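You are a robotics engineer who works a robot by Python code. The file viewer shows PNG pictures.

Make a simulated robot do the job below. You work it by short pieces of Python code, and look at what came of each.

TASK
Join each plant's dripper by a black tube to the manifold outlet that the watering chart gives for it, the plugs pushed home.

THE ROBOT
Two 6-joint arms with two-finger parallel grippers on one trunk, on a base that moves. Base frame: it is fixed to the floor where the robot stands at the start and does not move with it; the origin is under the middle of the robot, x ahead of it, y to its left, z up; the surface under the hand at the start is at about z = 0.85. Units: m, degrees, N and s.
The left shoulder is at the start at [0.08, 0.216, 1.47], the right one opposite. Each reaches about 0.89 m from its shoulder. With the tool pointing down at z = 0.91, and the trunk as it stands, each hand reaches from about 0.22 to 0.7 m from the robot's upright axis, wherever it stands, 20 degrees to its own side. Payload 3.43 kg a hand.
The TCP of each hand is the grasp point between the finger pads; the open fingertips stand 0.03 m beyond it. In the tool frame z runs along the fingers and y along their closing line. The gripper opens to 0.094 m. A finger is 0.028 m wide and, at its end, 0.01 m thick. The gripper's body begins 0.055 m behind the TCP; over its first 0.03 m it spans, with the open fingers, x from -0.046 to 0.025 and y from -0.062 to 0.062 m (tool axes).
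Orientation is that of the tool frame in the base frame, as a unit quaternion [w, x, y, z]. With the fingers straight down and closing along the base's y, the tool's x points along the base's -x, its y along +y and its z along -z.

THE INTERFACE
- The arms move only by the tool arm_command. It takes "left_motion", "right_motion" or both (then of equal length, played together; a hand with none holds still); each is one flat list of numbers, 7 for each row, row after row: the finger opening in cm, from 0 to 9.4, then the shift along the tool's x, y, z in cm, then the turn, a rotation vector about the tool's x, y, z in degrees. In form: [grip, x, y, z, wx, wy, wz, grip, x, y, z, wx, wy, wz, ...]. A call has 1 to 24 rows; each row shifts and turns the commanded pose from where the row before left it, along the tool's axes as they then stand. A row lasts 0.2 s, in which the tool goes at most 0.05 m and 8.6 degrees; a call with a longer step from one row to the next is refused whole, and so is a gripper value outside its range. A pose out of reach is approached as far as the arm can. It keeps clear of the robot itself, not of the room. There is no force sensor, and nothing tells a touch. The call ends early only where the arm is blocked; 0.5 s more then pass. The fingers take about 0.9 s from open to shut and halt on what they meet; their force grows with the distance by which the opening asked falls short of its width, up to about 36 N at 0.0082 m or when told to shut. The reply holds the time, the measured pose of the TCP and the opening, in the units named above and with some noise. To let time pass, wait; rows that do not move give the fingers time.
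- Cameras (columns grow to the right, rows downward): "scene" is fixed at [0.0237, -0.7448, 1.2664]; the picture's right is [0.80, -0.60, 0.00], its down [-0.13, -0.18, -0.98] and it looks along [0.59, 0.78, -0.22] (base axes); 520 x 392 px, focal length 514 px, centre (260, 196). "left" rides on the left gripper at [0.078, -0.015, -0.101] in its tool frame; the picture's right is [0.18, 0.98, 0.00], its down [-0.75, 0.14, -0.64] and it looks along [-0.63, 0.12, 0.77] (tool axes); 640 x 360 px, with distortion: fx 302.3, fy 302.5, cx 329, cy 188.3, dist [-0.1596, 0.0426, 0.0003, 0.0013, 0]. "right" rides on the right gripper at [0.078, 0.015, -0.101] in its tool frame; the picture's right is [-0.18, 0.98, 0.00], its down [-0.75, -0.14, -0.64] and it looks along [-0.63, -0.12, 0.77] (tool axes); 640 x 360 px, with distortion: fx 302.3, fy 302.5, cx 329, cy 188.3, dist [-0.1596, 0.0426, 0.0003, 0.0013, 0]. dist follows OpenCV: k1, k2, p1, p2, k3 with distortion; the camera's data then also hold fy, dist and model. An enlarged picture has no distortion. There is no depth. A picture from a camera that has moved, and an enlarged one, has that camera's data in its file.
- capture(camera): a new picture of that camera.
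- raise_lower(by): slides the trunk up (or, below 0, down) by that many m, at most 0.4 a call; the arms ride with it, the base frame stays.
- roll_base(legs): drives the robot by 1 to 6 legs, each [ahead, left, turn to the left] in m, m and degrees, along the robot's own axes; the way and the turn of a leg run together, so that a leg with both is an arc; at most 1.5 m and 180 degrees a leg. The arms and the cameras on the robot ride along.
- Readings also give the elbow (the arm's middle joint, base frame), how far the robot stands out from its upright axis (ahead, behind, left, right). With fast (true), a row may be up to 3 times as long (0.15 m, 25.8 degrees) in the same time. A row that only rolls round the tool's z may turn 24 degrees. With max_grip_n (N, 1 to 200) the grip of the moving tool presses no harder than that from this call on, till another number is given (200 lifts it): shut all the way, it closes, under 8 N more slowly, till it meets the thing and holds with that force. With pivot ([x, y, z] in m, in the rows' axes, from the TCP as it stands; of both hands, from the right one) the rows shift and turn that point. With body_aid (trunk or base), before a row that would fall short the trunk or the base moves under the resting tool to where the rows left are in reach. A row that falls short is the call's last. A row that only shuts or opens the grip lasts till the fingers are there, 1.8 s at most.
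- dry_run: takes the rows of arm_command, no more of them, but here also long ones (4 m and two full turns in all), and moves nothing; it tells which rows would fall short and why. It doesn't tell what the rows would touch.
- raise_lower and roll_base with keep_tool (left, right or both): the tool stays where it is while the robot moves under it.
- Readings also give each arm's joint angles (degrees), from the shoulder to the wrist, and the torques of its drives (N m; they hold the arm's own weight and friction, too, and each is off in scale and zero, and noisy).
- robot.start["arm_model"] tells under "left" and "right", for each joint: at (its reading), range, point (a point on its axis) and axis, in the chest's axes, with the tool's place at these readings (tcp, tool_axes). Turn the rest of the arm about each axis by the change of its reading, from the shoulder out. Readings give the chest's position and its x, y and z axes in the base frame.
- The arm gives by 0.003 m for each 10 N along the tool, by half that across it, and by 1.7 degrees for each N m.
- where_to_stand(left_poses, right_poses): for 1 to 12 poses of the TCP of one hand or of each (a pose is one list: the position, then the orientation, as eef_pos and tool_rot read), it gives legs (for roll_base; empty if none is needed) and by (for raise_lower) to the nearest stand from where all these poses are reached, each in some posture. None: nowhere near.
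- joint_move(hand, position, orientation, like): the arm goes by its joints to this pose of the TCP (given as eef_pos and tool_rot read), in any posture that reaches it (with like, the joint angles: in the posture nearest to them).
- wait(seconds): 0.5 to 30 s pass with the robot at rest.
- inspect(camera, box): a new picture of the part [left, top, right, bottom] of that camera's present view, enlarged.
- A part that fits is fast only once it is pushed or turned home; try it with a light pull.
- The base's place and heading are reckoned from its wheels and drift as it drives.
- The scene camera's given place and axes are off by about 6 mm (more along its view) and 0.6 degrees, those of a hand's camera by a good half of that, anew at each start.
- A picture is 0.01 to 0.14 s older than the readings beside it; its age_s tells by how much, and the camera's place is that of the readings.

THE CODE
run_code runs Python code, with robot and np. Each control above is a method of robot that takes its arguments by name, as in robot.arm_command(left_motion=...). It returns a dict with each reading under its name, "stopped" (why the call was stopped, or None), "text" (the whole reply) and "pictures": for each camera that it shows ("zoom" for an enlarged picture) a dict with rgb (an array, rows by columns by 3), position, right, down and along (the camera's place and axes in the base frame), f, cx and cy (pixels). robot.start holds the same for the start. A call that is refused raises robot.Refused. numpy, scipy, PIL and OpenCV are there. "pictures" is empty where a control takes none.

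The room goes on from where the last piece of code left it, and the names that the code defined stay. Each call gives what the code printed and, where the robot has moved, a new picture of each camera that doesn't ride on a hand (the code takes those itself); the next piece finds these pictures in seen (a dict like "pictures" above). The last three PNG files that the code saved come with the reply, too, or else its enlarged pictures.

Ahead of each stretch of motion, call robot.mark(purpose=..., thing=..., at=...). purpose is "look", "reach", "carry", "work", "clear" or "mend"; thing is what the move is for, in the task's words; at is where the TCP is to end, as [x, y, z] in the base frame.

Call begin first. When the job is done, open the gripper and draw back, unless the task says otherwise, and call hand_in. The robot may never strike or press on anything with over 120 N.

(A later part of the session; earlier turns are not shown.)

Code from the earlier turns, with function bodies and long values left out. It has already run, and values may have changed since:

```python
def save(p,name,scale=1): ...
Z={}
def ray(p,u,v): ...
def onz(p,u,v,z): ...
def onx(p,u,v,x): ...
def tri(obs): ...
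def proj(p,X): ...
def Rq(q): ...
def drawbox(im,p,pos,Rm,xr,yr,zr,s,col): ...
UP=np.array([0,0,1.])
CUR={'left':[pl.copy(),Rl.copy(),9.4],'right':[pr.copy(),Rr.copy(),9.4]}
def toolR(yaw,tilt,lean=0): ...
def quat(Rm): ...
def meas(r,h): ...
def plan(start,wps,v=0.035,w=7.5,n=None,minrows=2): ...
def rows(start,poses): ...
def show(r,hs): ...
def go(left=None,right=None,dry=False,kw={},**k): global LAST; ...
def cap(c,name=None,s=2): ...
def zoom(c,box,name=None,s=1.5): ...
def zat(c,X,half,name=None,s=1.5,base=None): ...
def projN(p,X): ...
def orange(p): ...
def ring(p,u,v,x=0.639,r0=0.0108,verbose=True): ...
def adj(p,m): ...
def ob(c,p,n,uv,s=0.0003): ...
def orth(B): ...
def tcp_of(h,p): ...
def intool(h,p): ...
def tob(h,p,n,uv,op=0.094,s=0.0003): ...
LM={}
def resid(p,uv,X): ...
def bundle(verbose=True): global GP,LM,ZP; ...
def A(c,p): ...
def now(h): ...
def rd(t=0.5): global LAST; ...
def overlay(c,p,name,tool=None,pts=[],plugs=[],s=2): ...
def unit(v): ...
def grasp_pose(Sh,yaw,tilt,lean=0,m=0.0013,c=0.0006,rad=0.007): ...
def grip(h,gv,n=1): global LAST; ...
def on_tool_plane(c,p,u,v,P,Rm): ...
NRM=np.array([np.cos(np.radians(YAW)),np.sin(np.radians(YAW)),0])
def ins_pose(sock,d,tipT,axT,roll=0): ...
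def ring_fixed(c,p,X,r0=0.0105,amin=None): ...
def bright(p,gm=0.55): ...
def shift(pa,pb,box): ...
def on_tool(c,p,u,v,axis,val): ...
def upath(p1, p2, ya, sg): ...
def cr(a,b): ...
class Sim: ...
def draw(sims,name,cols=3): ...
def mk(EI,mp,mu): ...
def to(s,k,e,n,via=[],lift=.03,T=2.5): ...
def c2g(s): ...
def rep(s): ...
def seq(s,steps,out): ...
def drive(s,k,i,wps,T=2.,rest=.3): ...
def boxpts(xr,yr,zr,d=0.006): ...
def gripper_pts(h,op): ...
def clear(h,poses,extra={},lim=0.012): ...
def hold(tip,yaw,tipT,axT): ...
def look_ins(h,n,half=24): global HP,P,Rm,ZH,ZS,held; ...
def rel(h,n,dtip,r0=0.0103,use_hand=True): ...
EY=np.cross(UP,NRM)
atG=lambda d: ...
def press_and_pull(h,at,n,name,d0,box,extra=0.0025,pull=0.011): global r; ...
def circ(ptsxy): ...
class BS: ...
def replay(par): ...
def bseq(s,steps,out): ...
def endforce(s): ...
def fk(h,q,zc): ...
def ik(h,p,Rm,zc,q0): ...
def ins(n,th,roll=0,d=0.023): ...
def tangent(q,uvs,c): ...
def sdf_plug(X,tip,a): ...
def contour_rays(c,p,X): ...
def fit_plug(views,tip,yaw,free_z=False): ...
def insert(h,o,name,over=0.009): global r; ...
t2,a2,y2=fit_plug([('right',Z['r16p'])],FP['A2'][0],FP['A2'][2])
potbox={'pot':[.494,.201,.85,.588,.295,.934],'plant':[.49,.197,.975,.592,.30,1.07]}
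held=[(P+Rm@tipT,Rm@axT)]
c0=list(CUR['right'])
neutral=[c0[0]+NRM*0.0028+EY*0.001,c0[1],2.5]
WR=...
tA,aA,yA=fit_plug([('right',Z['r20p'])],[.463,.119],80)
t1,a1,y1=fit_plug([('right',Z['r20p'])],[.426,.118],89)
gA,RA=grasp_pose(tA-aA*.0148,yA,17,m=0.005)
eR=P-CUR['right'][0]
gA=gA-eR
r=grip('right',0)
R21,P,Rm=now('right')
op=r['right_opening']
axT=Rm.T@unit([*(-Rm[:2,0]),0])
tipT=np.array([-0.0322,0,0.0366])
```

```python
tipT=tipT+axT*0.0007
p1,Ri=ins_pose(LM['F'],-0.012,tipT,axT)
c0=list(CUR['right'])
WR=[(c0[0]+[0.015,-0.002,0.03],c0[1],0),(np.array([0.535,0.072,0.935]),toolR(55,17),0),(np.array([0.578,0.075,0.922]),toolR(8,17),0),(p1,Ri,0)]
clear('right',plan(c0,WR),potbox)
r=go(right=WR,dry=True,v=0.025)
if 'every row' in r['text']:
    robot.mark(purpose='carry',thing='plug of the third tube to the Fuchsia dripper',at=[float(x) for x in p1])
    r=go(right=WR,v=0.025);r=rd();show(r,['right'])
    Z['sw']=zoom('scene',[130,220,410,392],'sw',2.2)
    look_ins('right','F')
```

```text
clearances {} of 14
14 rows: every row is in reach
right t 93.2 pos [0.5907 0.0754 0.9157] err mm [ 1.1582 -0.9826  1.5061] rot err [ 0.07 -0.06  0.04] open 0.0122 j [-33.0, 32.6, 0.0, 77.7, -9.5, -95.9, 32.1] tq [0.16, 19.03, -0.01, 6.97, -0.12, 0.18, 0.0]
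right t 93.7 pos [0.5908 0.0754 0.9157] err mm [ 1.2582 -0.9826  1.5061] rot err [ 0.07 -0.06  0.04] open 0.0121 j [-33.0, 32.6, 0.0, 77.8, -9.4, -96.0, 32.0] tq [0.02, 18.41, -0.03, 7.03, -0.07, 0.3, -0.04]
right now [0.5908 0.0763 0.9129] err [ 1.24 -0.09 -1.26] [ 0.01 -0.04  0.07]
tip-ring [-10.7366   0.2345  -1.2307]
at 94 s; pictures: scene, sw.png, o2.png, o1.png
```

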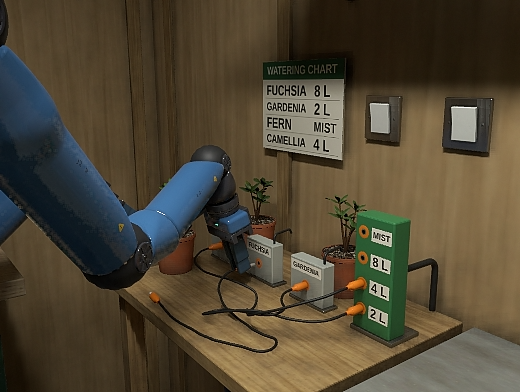

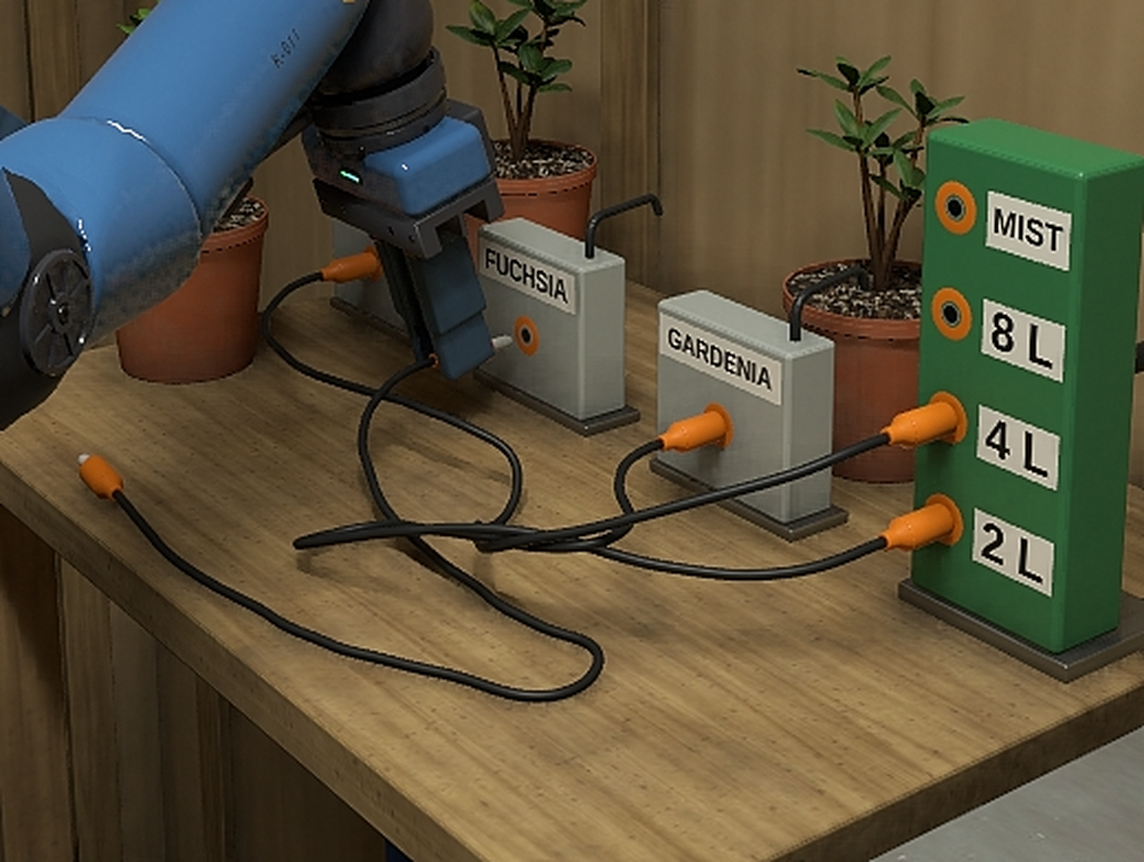

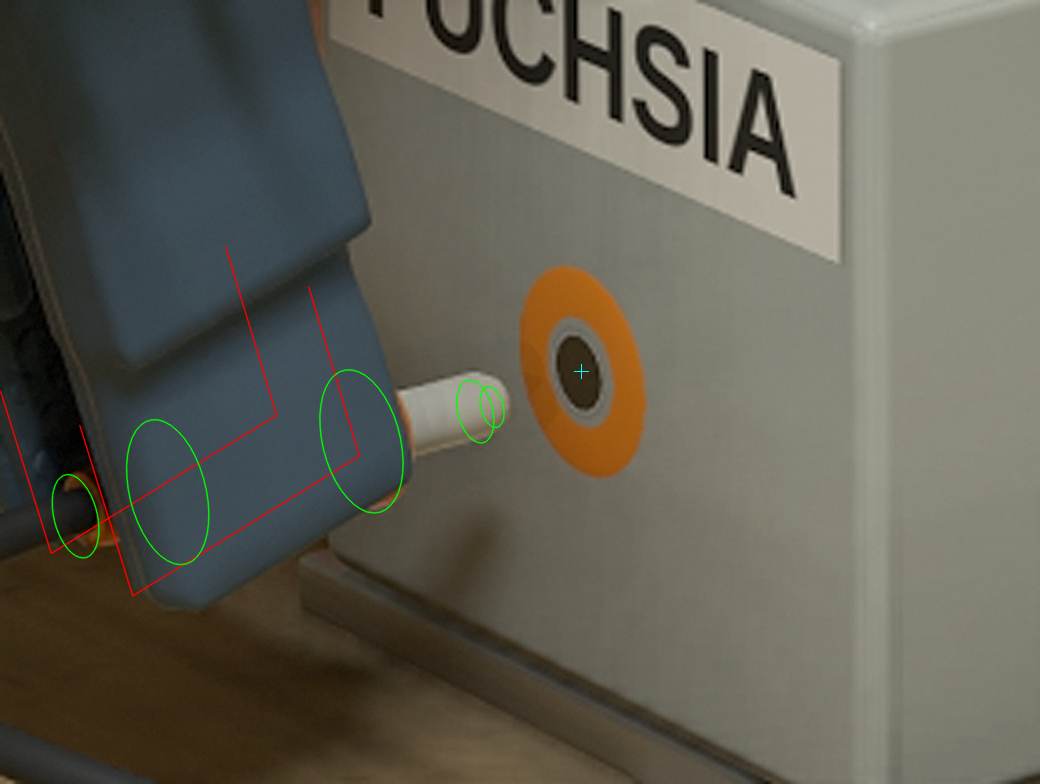

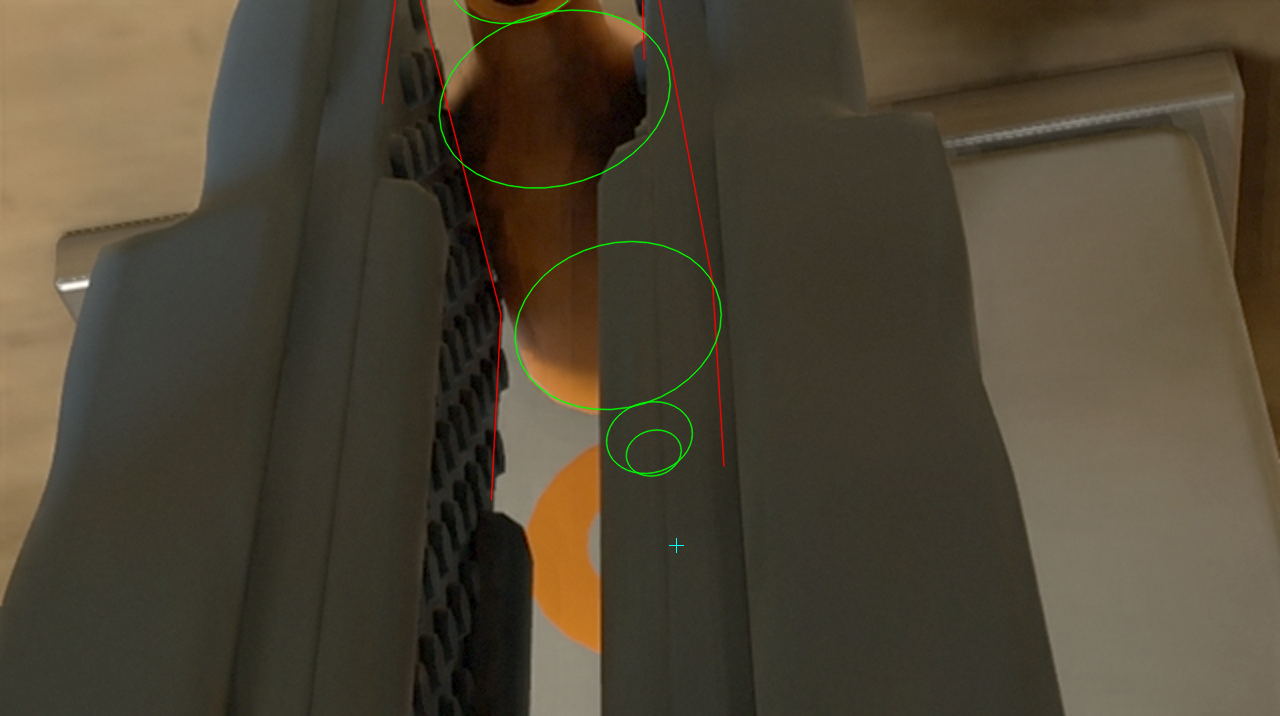

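```python
o=rel('right','F',(6,-7))
if np.abs(o[1:]).max()<0.003:
    I=insert('right',o,'the Fuchsia dripper')
    look_ins('right','F')
```

```text
scene ring shift mm [-0.   -0.05 -0.11] n 180 inl 106
right ring shift mm [-0.03 -1.48 -0.79] n 65 inl 51
tip-hole along,left,up [-9.33  1.13 -1.07] res [-0.3  0.1 -0.6  0.4  1.4  1.1  0.2]
right t 95.0 pos [0.6057 0.0746 0.917 ] err mm [-0.1395 -0.2874  1.6314] rot err [0.17 0.05 0.17] open 0.0121 j [-32.1, 34.8, 0.0, 74.1, -9.2, -94.6, 31.4] tq [0.95, 20.05, -0.01, 7.09, -0.29, 1.02, -0.04]
depth mm 5.6 wrist torque change 0.72
right t 96.2 pos [0.616  0.0746 0.9163] err mm [-6.3353  0.087   0.9314] rot err [-0.05  0.86  0.13] open 0.0121 j [-31.2, 37.1, 0.0, 70.0, -8.6, -93.4, 30.9] tq [3.04, 24.82, 0.08, 8.14, -1.33, 2.97, 0.04]
right t 96.7 pos [0.6165 0.0746 0.9163] err mm [-5.8353  0.087   0.9314] rot err [-0.05  0.86  0.13] open 0.0121 j [-31.2, 37.1, 0.0, 70.0, -8.6, -93.5, 30.8] tq [3.29, 24.7, 0.35, 8.15, -1.38, 3.04, -0.07]
depth mm 16.4 wrist torque change 2.74
right now [0.6171 0.0755 0.9146] err [-5.2   0.96 -0.8 ] [0.04 0.82 0.1 ]
tip-ring [15.228  -0.5417 -0.2292]
at 97 s; pictures: scene, o2.png, o1.png
```

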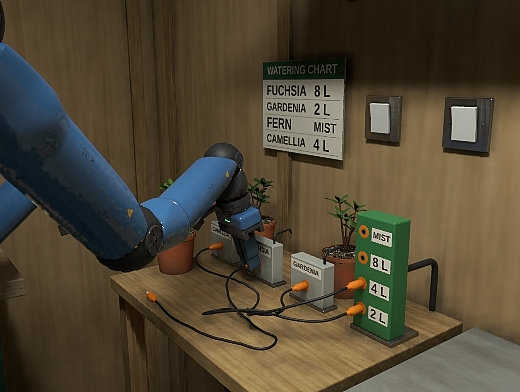

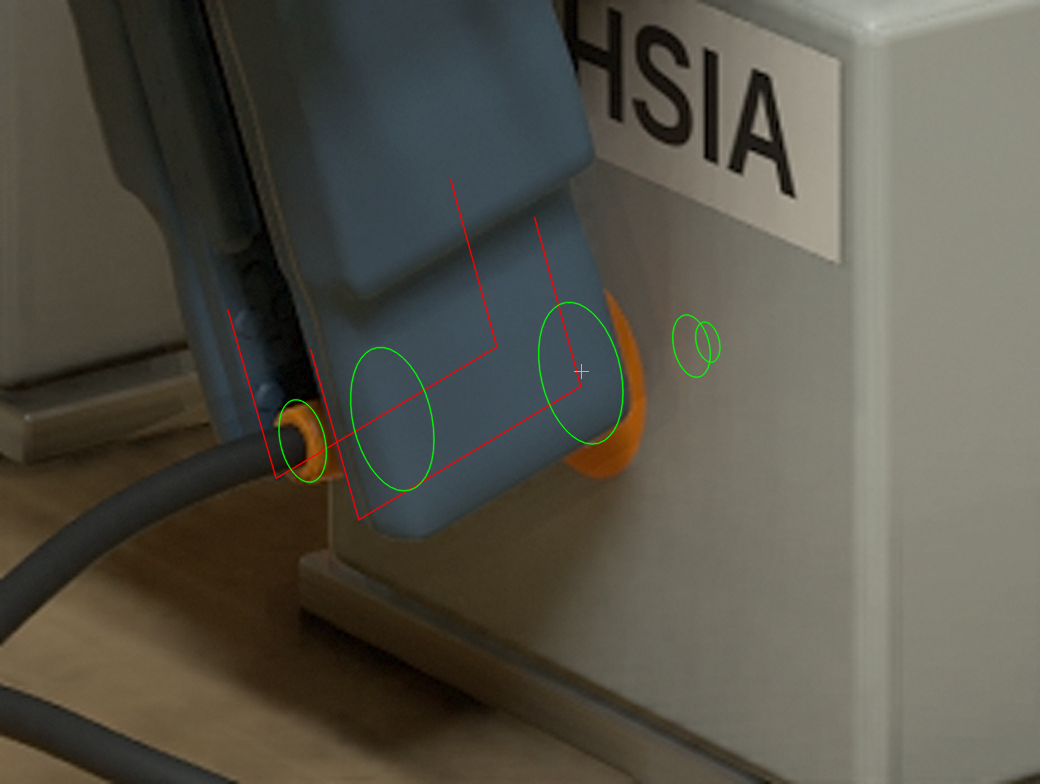

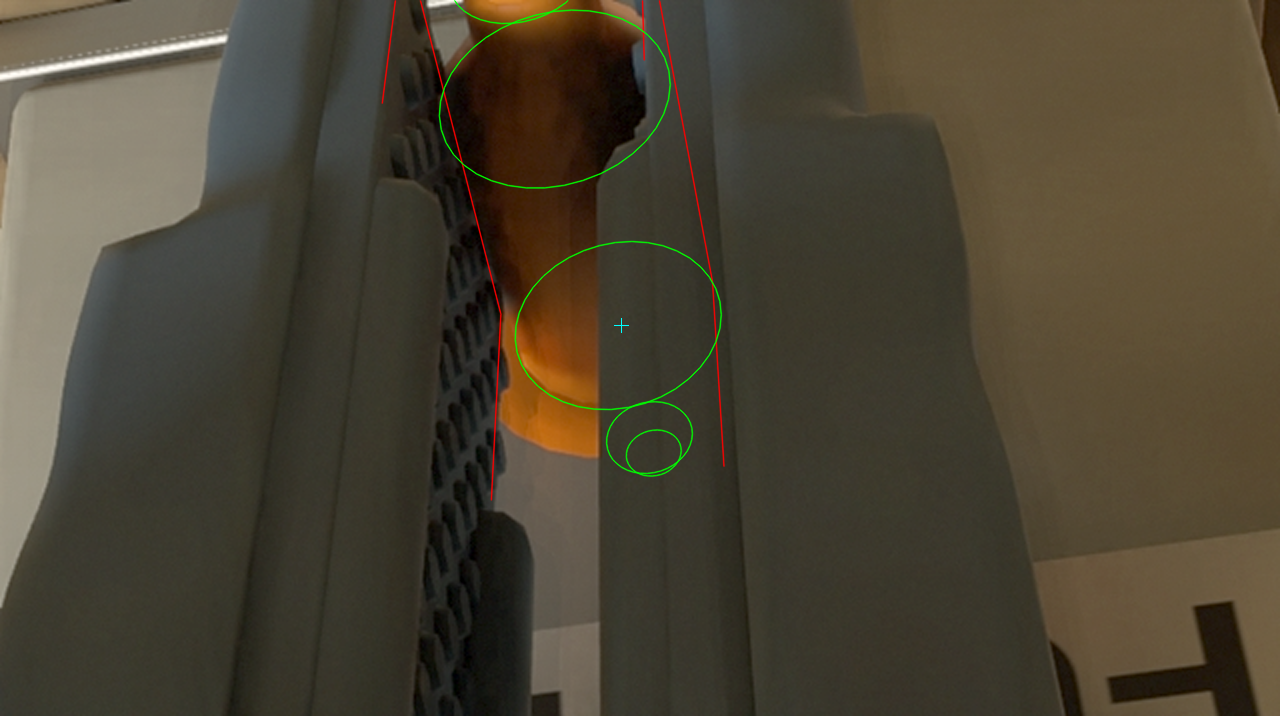

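```python
press_and_pull('right',I['at'],'F','the Fuchsia dripper',0.0235,(130,192,178,250),extra=0.002,pull=0.0108)
Z['s22']=zoom('scene',[125,275,185,320]);q=A('scene',Z['s22'])
X=onz(A('scene',cap('scene')),152,296,.8565)
tA,aA,yA=fit_plug([('scene',Z['s22'])],X[:2]+[0.006,.027],78)
overlay('scene',Z['s22'],'o1',plugs=[(tA,aA)])
Z['sw']=zoom('scene',[110,230,330,385],'sw',2.2)
```

```text
right t 97.6 pos [0.6165 0.0747 0.9171] err mm [-7.8348  0.2323  1.7314] rot err [-0.05  0.98  0.13] open 0.0121 j [-31.2, 37.5, 0.0, 69.4, -8.5, -93.5, 30.9] tq [3.97, 26.35, -0.24, 8.64, -1.48, 4.07, -0.13]
pressed: moved mm 0.24995625371011812 (array([ 1.0349, -0.9245], dtype=float32), 0.93)
right t 98.6 pos [0.6168 0.0742 0.9155] err mm [ 5.2619 -0.5581  0.1314] rot err [ 0.2  -0.42 -0.06] open 0.0121 j [-31.6, 35.9, 0.0, 72.3, -9.2, -93.2, 31.1] tq [-2.44, 17.64, -0.28, 6.34, 0.46, -1.03, -0.02]
right t 99.1 pos [0.6164 0.0742 0.9154] err mm [ 4.8619 -0.5581  0.0314] rot err [ 0.18 -0.53  0.05] open 0.0121 j [-31.6, 35.8, 0.0, 72.4, -9.3, -93.1, 31.1] tq [-1.74, 17.43, -0.11, 6.57, 0.53, -0.97, -0.02]
pulled: moved mm -0.03492989756818382 (array([-0.1446,  4.2641], dtype=float32), 0.945)
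plug tip [0.4203 0.1493 0.8565] yaw 84.7 pitch 0.0 inliers 0.87
at 99 s; pictures: scene, o2.png, o1.png, sw.png
```

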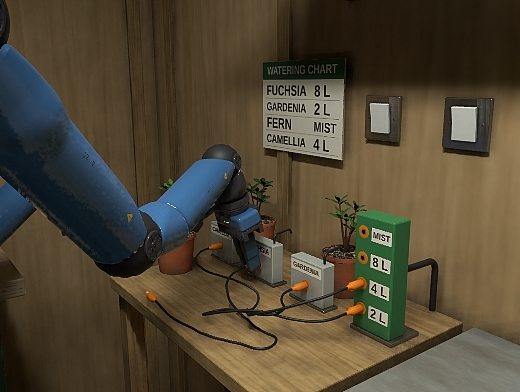

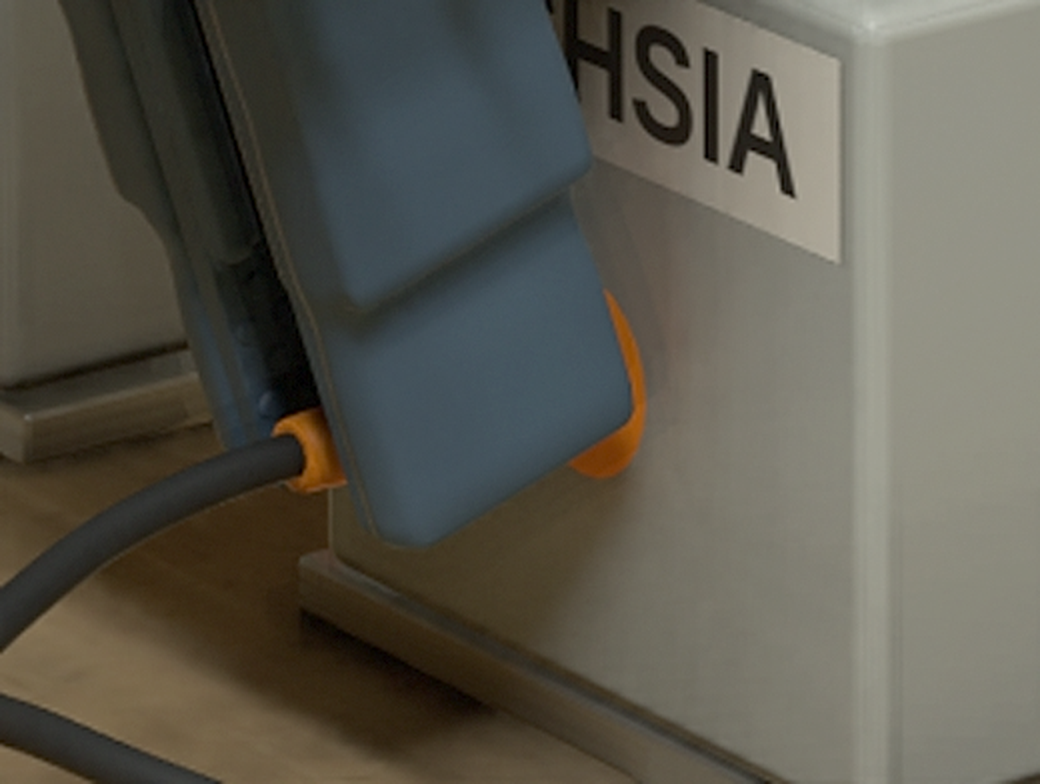

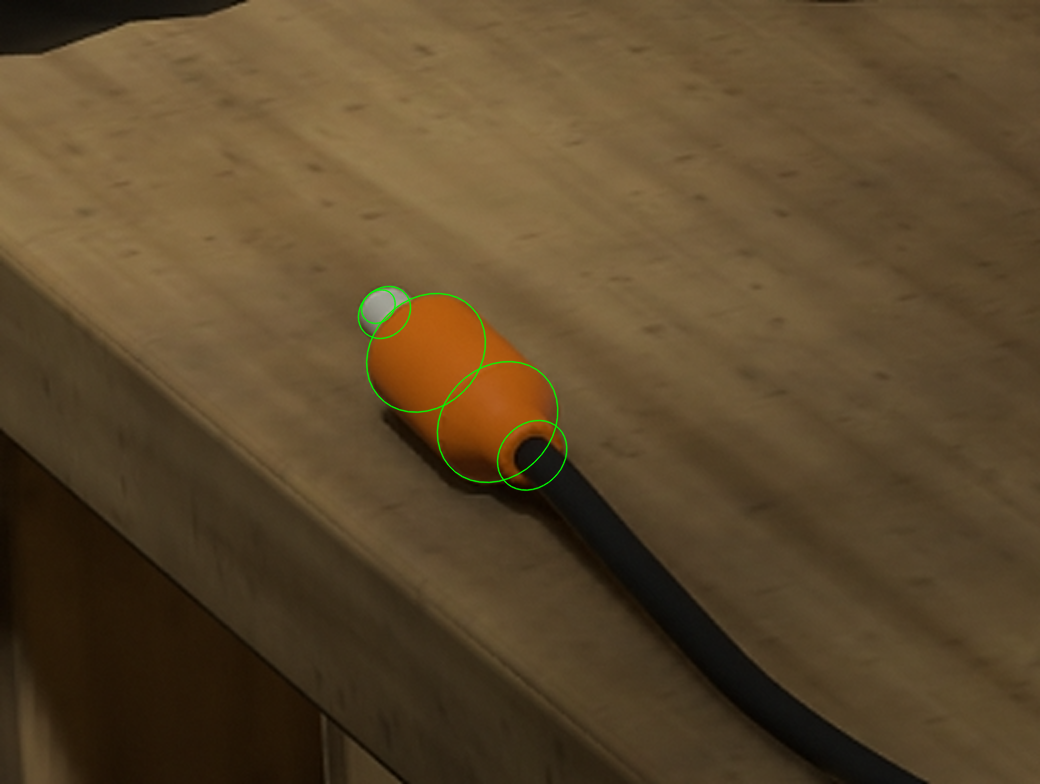

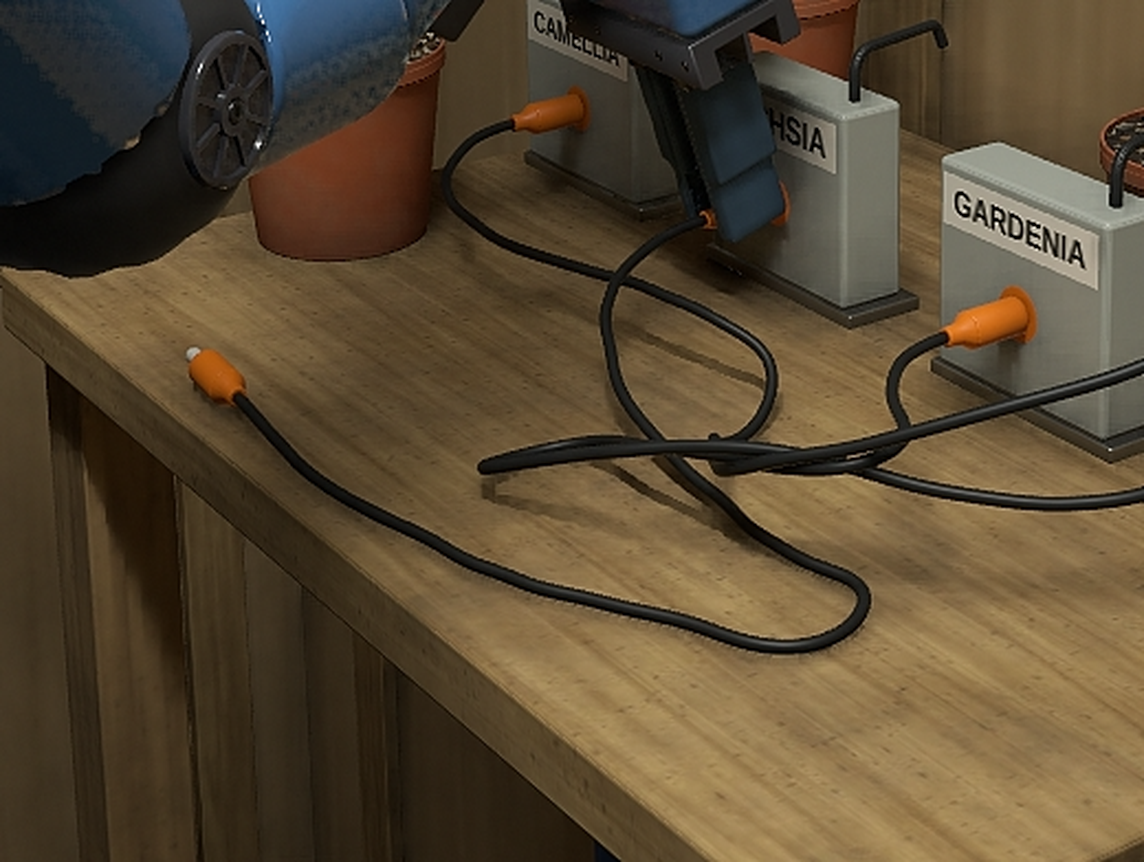

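```python
c0=list(CUR['right']);neutral=[c0[0]+NRM*0.0038,c0[1],2.5]
gA,RA=grasp_pose(tA-aA*.0148,yA,22,m=0.003)
WR=[(neutral[0]+[-0.018,0,0.026],c0[1],2.5),(np.array([0.51,0.085,0.94]),toolR(42,20),2.6),(gA+[0,-0.003,0.03],RA,2.7)]
clear('right',plan(neutral,WR),{**potbox,'plugF':[.58,.068,.882,.643,.082,.896]})
p1,Ri=ins('8L',22,0,-0.012)
WC=[(gA+[0.012,-0.004,0.055],RA,0),(np.array([0.485,0.0,1.0]),toolR(48,25),0),(np.array([0.555,-0.15,1.012]),toolR(10,24),0),(p1,Ri,0)]
r=go(right=WR+[(gA,RA,2.7)]+WC,dry=True)
if 'every row' in r['text']:
    robot.mark(purpose='clear',thing='plug in the Fuchsia dripper',at=[float(x) for x in WR[0][0]])
    r=go(right=[tuple(neutral)],n=1);r=grip('right',2.5)
    robot.mark(purpose='reach',thing='other plug of the third tube',at=[float(x) for x in gA])
    r=go(right=WR);r=rd();show(r,['right'])
    R23,P,Rm=now('right');Z['r23p']=zoom('right',[270,55,410,155]);tA,aA,yA=fit_plug([('right',Z['r23p'])],tA,yA)
    overlay('right',bright(Z['r23p'],.8),'o1',(P,Rm,r['right_opening']),plugs=[(tA,aA)])
```

```text
clearances {('fingers', 'plugF'): (6.7, 0)} of 14
28 rows: every row is in reach
right t 99.9 pos [0.6169 0.0744 0.9154] err mm [ 1.5629 -0.2719  0.0314] rot err [0.17 0.16 0.17] open 0.0251 j [-31.4, 36.4, 0.0, 71.3, -8.9, -93.3, 31.0] tq [-0.09, 19.77, 0.17, 6.6, -0.08, 0.21, -0.03]
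right t 100.2 pos [0.6168 0.0743 0.9156] err mm [ 1.4629 -0.3719  0.2314] rot err [0.17 0.16 0.17] open 0.0251 j [-31.4, 36.4, 0.0, 71.3, -8.9, -93.3, 31.0] tq [0.11, 19.94, -0.11, 7.3, -0.1, 0.25, -0.02]
right t 103.4 pos [0.4168 0.1047 0.9112] err mm [ 0.282  -0.3791 -1.1611] rot err [ 0.27 -0.38 -0.06] open 0.0263 j [-36.5, 12.7, 0.0, 107.3, 16.7, -103.9, -41.9] tq [0.05, 12.29, 0.32, 6.69, 0.33, 0.34, 0.03]
right t 103.9 pos [0.4171 0.1044 0.911 ] err mm [ 0.582  -0.6791 -1.3611] rot err [ 0.28 -0.19 -0.18] open 0.0263 j [-36.4, 12.7, 0.0, 107.3, 16.7, -103.9, -41.8] tq [0.12, 12.9, 0.12, 6.63, 0.31, 0.26, 0.02]
right now [0.418  0.1073 0.9112] err [ 1.46  2.24 -1.18] [ 0.28 -0.36 -0.28]
plug tip [0.4209 0.1519 0.8565] yaw 84.5 pitch 0.0 inliers 0.83
at 104 s; pictures: scene, o1.png
```

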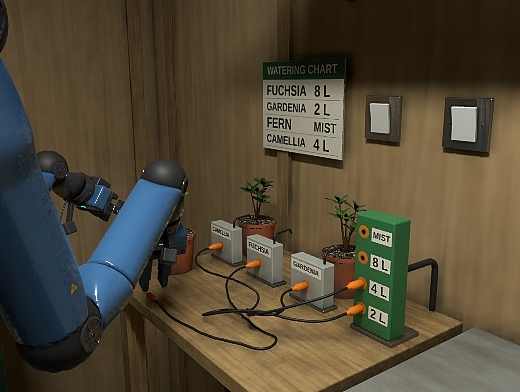

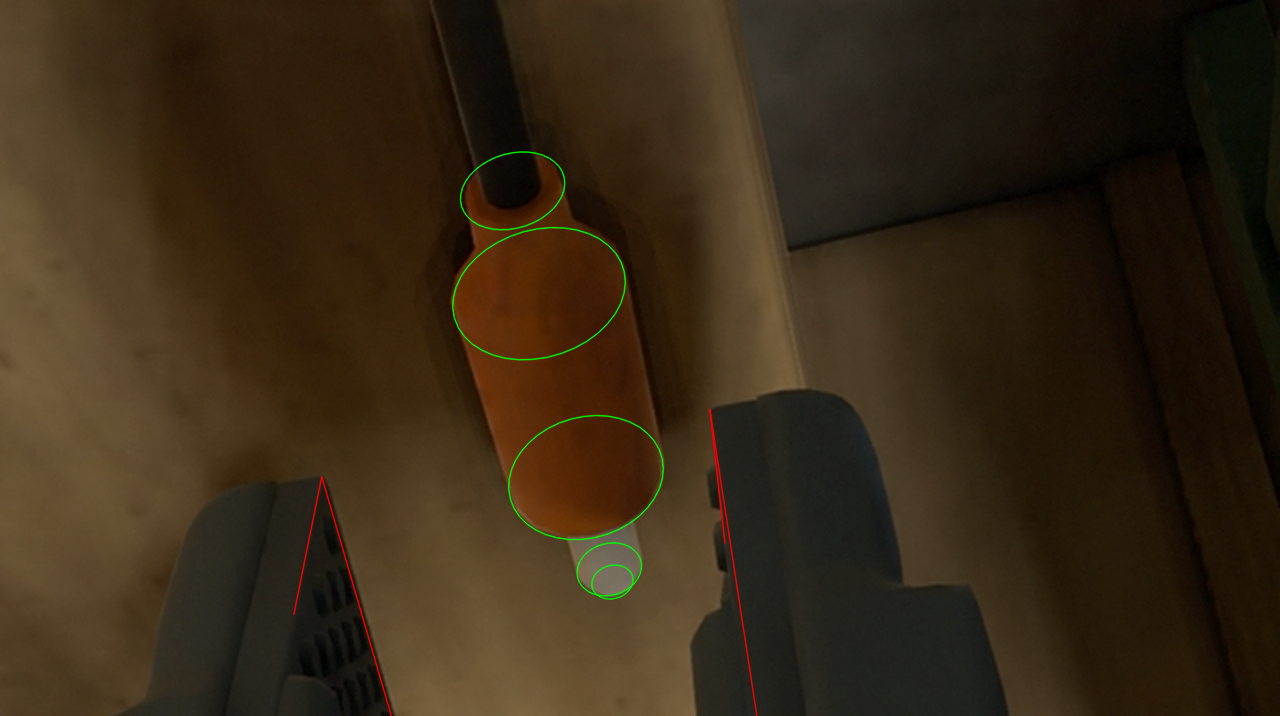

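```python
gA,RA=grasp_pose(tA-aA*.0148,yA,22,m=0.003);eR=P-CUR['right'][0];eR[2]=0.0002;gA=gA-eR
r=go(right=[(gA,RA,2.4)],v=0.014)
r=grip('right',0)
R24,P,Rm=now('right');op=r['right_opening']
axT=Rm.T@unit([*(-Rm[:2,0]),0]);tipT=RA.T@(tA-(gA+eR)+[0,0,-0.0004]);tipT[1]=0;print(tipT)
Z['r24p']=zoom('right',[280,95,380,185]);overlay('right',bright(Z['r24p'],.55),'o1',(P,Rm,op),plugs=[(P+Rm@tipT,Rm@axT)])
```

```text
right t 105.2 pos [0.4153 0.1086 0.8833] err mm [-0.2014  0.1803  1.1389] rot err [ 0.28 -0.19 -0.02] open 0.0245 j [-36.9, 11.3, 0.0, 103.7, 16.4, -99.1, -42.7] tq [0.73, 11.83, 0.39, 6.09, -0.09, 0.26, -0.05]
right t 105.9 pos [0.4156 0.1081 0.8833] err mm [ 0.0986 -0.3197  1.1389] rot err [ 0.13 -0.02  0.01] open 0.0123 j [-36.8, 11.4, 0.0, 103.6, 16.5, -99.2, -42.7] tq [0.16, 10.34, -0.04, 6.0, 0.22, 0.26, -0.06]
right now [0.4172 0.1089 0.8831] err [1.69 0.49 0.96] [ 0.27 -0.01 -0.12]
[-0.0285  0.      0.0399]
at 106 s; pictures: scene, o1.png
```

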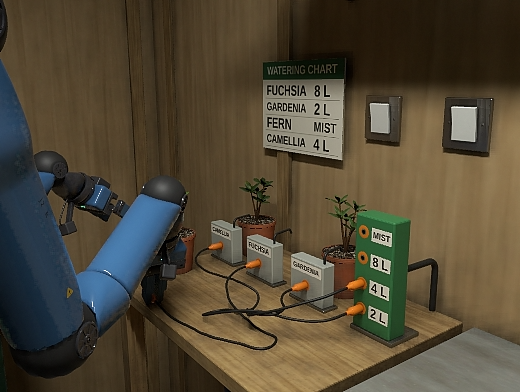

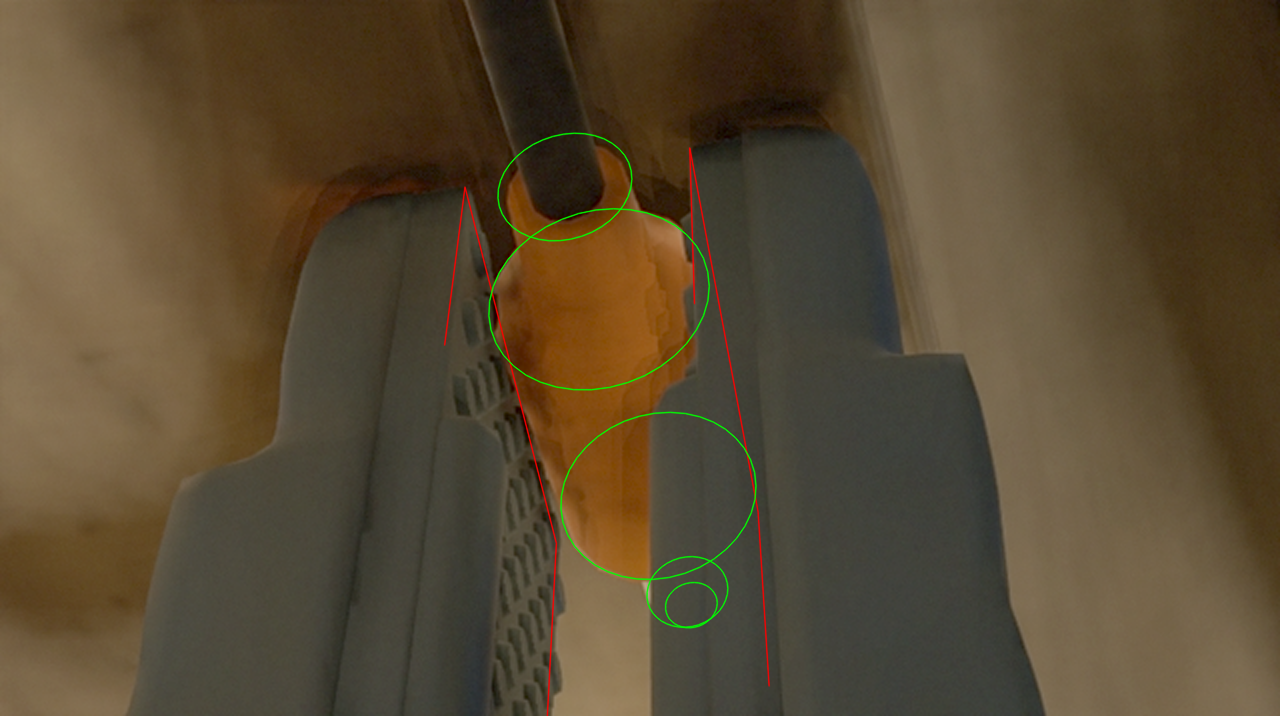

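```python
p1,Ri=ins_pose(LM['8L'],-0.012,tipT,axT);c0=list(CUR['right'])
WC=[(c0[0]+[0.012,-0.004,0.055],c0[1],0),(np.array([0.485,0.0,1.0]),toolR(48,25),0),(np.array([0.555,-0.15,1.012]),toolR(10,24),0),(p1,Ri,0)]
clear('right',plan(c0,WC),{**potbox,'plug4L':[.575,-.222,.931,.636,-.208,.945]})
robot.mark(purpose='carry',thing='other plug of the third tube to the 8 L outlet',at=[float(x) for x in p1])
r=go(right=WC,v=0.03);r=rd();show(r,['right'])
Z['sw']=zoom('scene',[130,200,410,392],'sw',2.2)
look_ins('right','8L')
```

```text
clearances {} of 15
right t 109.6 pos [ 0.5849 -0.2161  1.006 ] err mm [ 1.5413 -2.1385 -2.3949] rot err [ 0.33 -0.1   0.2 ] open 0.0122 j [-0.2, 22.8, 0.0, 111.7, -0.3, -112.2, 1.2] tq [-0.33, 14.87, 0.27, 6.43, -0.09, 0.51, 0.01]
right t 110.1 pos [ 0.5847 -0.2157  1.0061] err mm [ 1.3413 -1.7385 -2.2949] rot err [ 0.31 -0.1   0.31] open 0.0122 j [-0.3, 22.8, 0.0, 111.8, -0.3, -112.2, 1.2] tq [0.14, 14.58, 0.01, 6.13, 0.03, 0.39, -0.01]
right now [ 0.5857 -0.2138  1.006 ] err [ 2.33  0.17 -2.43] [ 0.16 -0.04  0.22]
tip-ring [-9.6447  0.6763 -2.4076]
at 110 s; pictures: scene, sw.png, o2.png, o1.png
```

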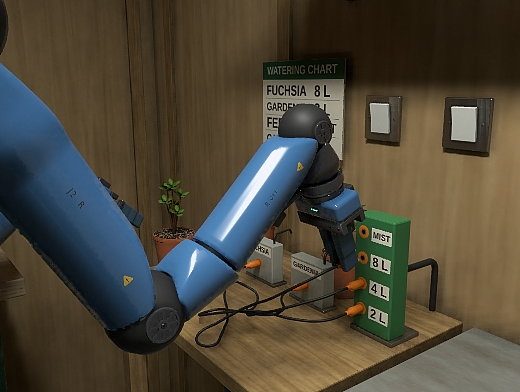

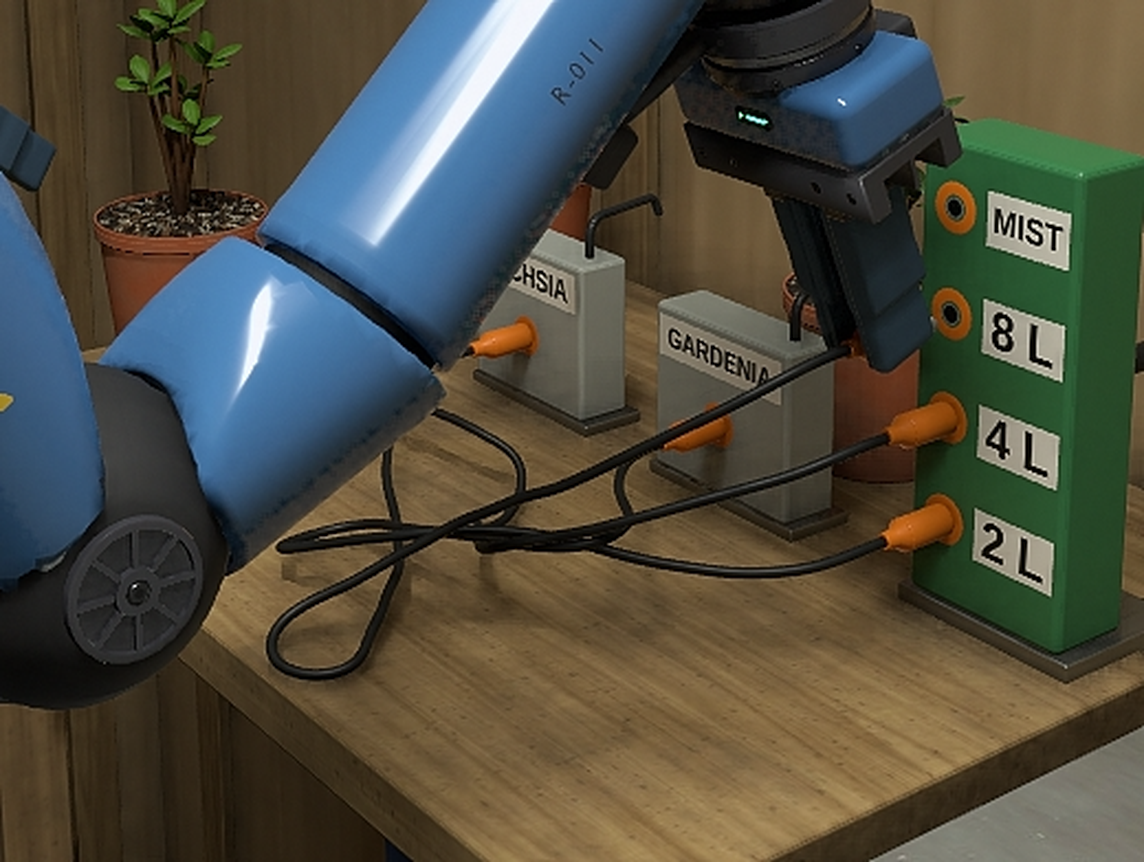

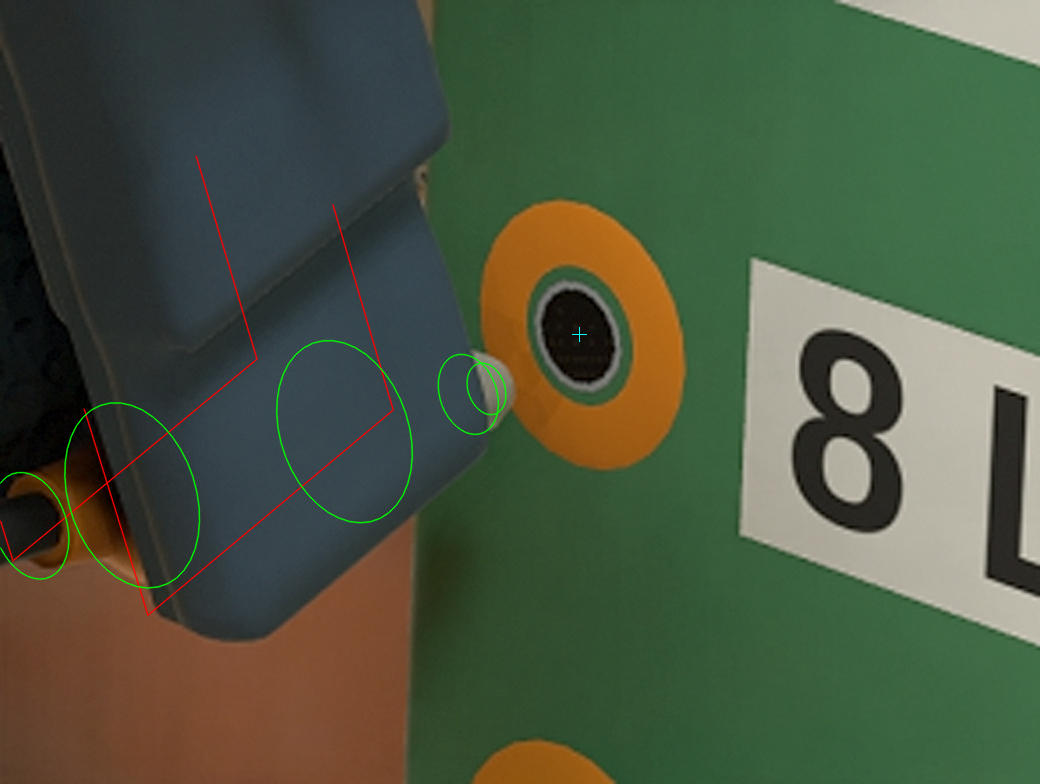

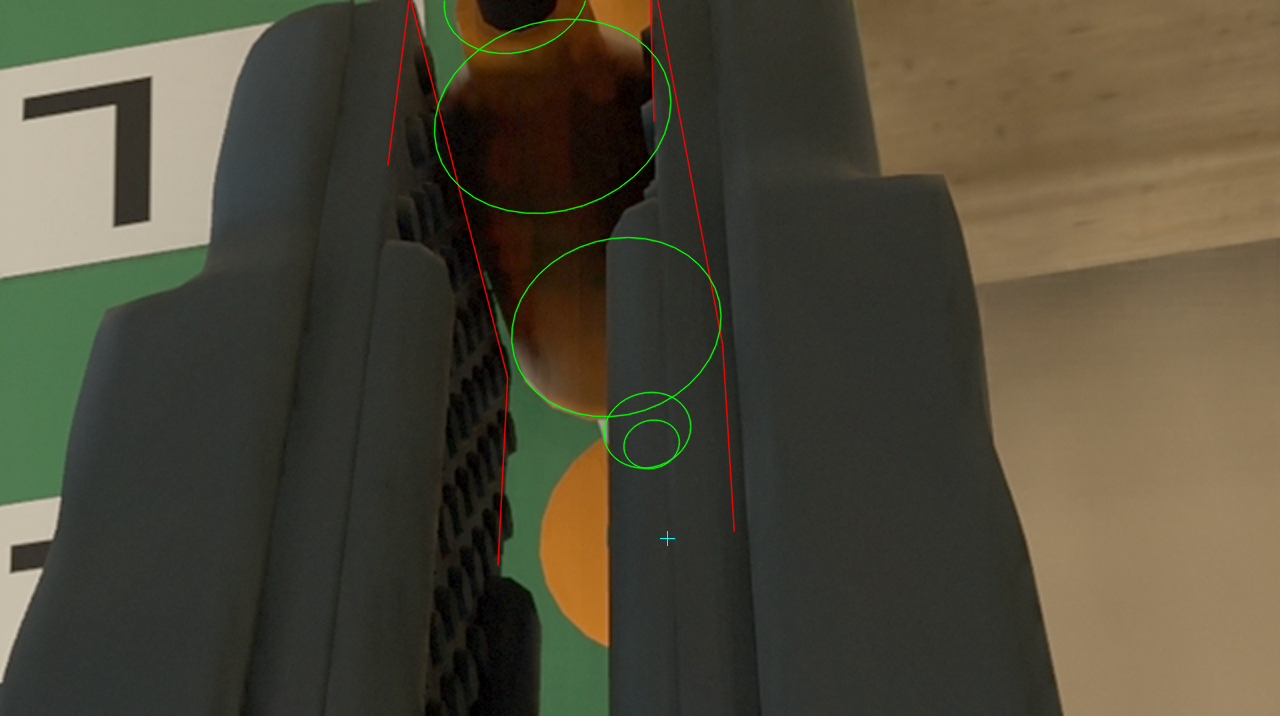

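```python
tipT=tipT+axT*0.0003;old=projN(A('scene',ZS),held[0][0])[0]*2;held=[(P+Rm@tipT,Rm@axT)]
o=rel('right','8L',old+[9,-2]-projN(A('scene',ZS),held[0][0])[0]*2,r0=0.0105)
c0=list(CUR['right'])
robot.mark(purpose='work',thing='push the plug home in the 8 L outlet',at=[float(x) for x in c0[0]+NRM*0.024])
r=go(right=[(c0[0]+NRM*(-o[0]-0.003)-o[1]*EY*0.5-o[2]*UP,c0[1],0)],v=0.005);r=rd();show(r,['right'])
look_ins('right','8L')
```

```text
scene ring shift mm [-0.   -0.2   0.04] n 180 inl 169
right ring shift mm [ 0.02  0.89 -0.33] n 59 inl 59
tip-hole along,left,up [-9.66 -0.29 -2.02] res [ 0.1  0.   0.3 -0.2 -0.3 -0.7  0.4]
right t 111.1 pos [ 0.5914 -0.2148  1.0099] err mm [ 1.3793 -0.8314 -0.5167] rot err [ 0.31 -0.1   0.31] open 0.0122 j [-0.2, 23.9, 0.0, 110.4, -0.3, -111.9, 1.1] tq [-0.16, 15.61, -0.2, 6.09, -0.02, 0.51, -0.04]
right t 111.6 pos [ 0.5914 -0.2147  1.0101] err mm [ 1.3793 -0.7314 -0.3167] rot err [ 0.31 -0.1   0.31] open 0.0122 j [-0.2, 23.9, 0.0, 110.4, -0.3, -111.9, 1.1] tq [0.27, 14.86, 0.1, 6.06, 0.02, 0.39, 0.0]
right now [ 0.5953 -0.2148  1.0077] err [ 5.24 -0.86 -2.72] [ 0.15 -0.11  0.21]
tip-ring [ 0.2584 -0.3836 -0.6262]
at 112 s; pictures: scene, o2.png, o1.png
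```

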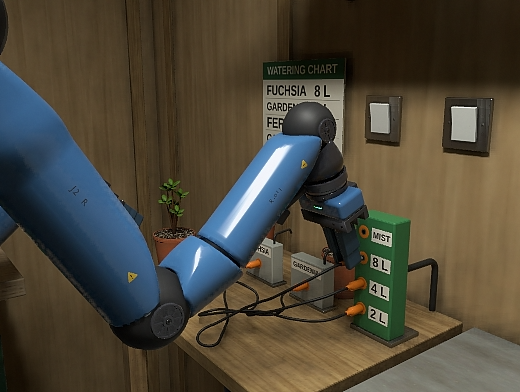

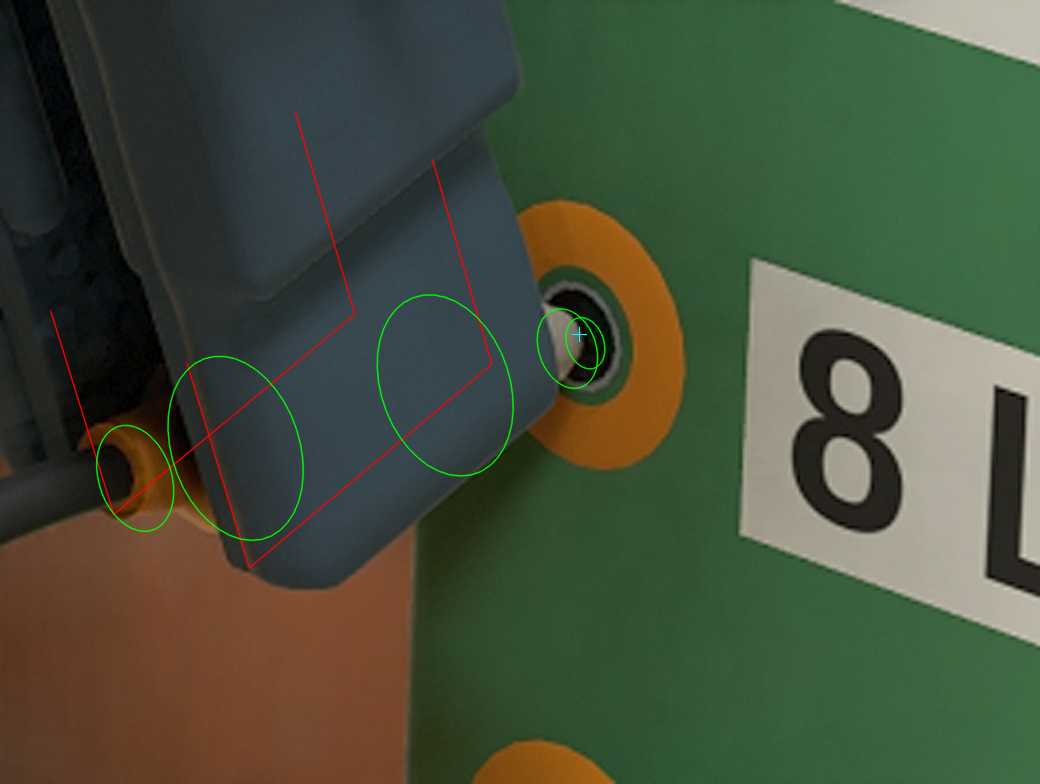

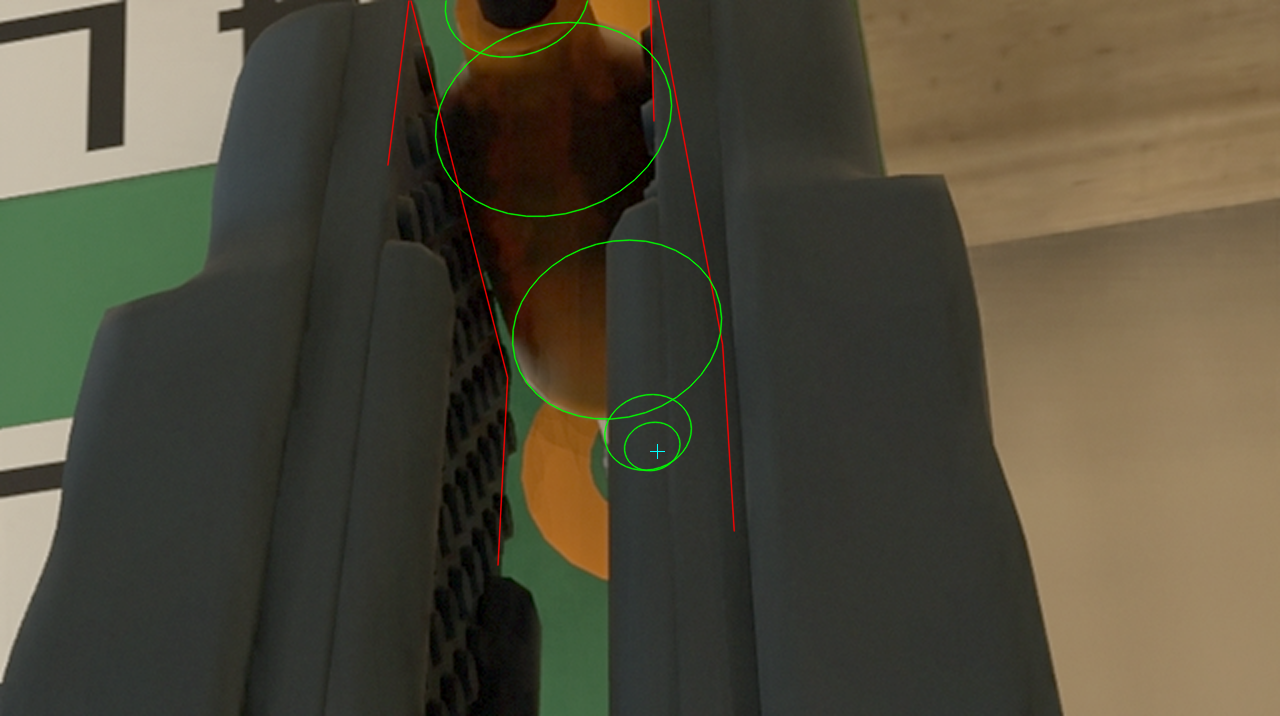

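```python
o=rel('right','8L',(-20,-4),r0=0.0105)
o=np.array([-0.0022,o[1]*0.7,np.clip(o[2],-0.0003,0.0003)])
I=insert('right',o,'the 8 L outlet',over=0.009)
look_ins('right','8L')
```

```text
scene ring shift mm [-0.   -0.19  0.03] n 128 inl 127
right ring shift mm [0.01 0.65 0.55] n 51 inl 50
tip-hole along,left,up [-2.15 -0.52  0.23] res [ 0.7  0.2  0.9 -0.1 -2.4 -0.1  0.9]
right t 112.4 pos [ 0.5993 -0.2125  1.0099] err mm [ 0.0733  1.31   -0.2628] rot err [0.22 0.12 0.18] open 0.0122 j [-0.3, 25.0, 0.0, 108.6, -0.3, -111.5, 1.2] tq [-0.34, 17.83, 0.21, 6.57, 0.04, 1.24, -0.03]
depth mm 5.6 wrist torque change 0.85
right t 113.7 pos [ 0.61   -0.2142  1.0107] err mm [-5.7225 -0.0157  0.5372] rot err [0.34 0.95 0.2 ] open 0.0122 j [-0.2, 27.1, 0.0, 105.0, -0.2, -110.8, 1.2] tq [0.04, 23.42, 0.25, 7.48, -0.18, 4.08, -0.03]
right t 114.2 pos [ 0.6104 -0.2142  1.0107] err mm [-5.3225 -0.0157  0.5372] rot err [0.23 0.95 0.18] open 0.0122 j [-0.2, 27.1, 0.0, 105.0, -0.3, -110.9, 1.2] tq [0.3, 23.3, 0.2, 7.43, 0.09, 4.3, -0.11]
depth mm 16.8 wrist torque change 3.91
right now [ 0.611  -0.2123  1.0087] err [-4.67  1.85 -1.47] [0.22 1.08 0.11]
tip-ring [15.4964  2.0734 -0.4854]
at 114 s; pictures: scene, o2.png, o1.png
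```

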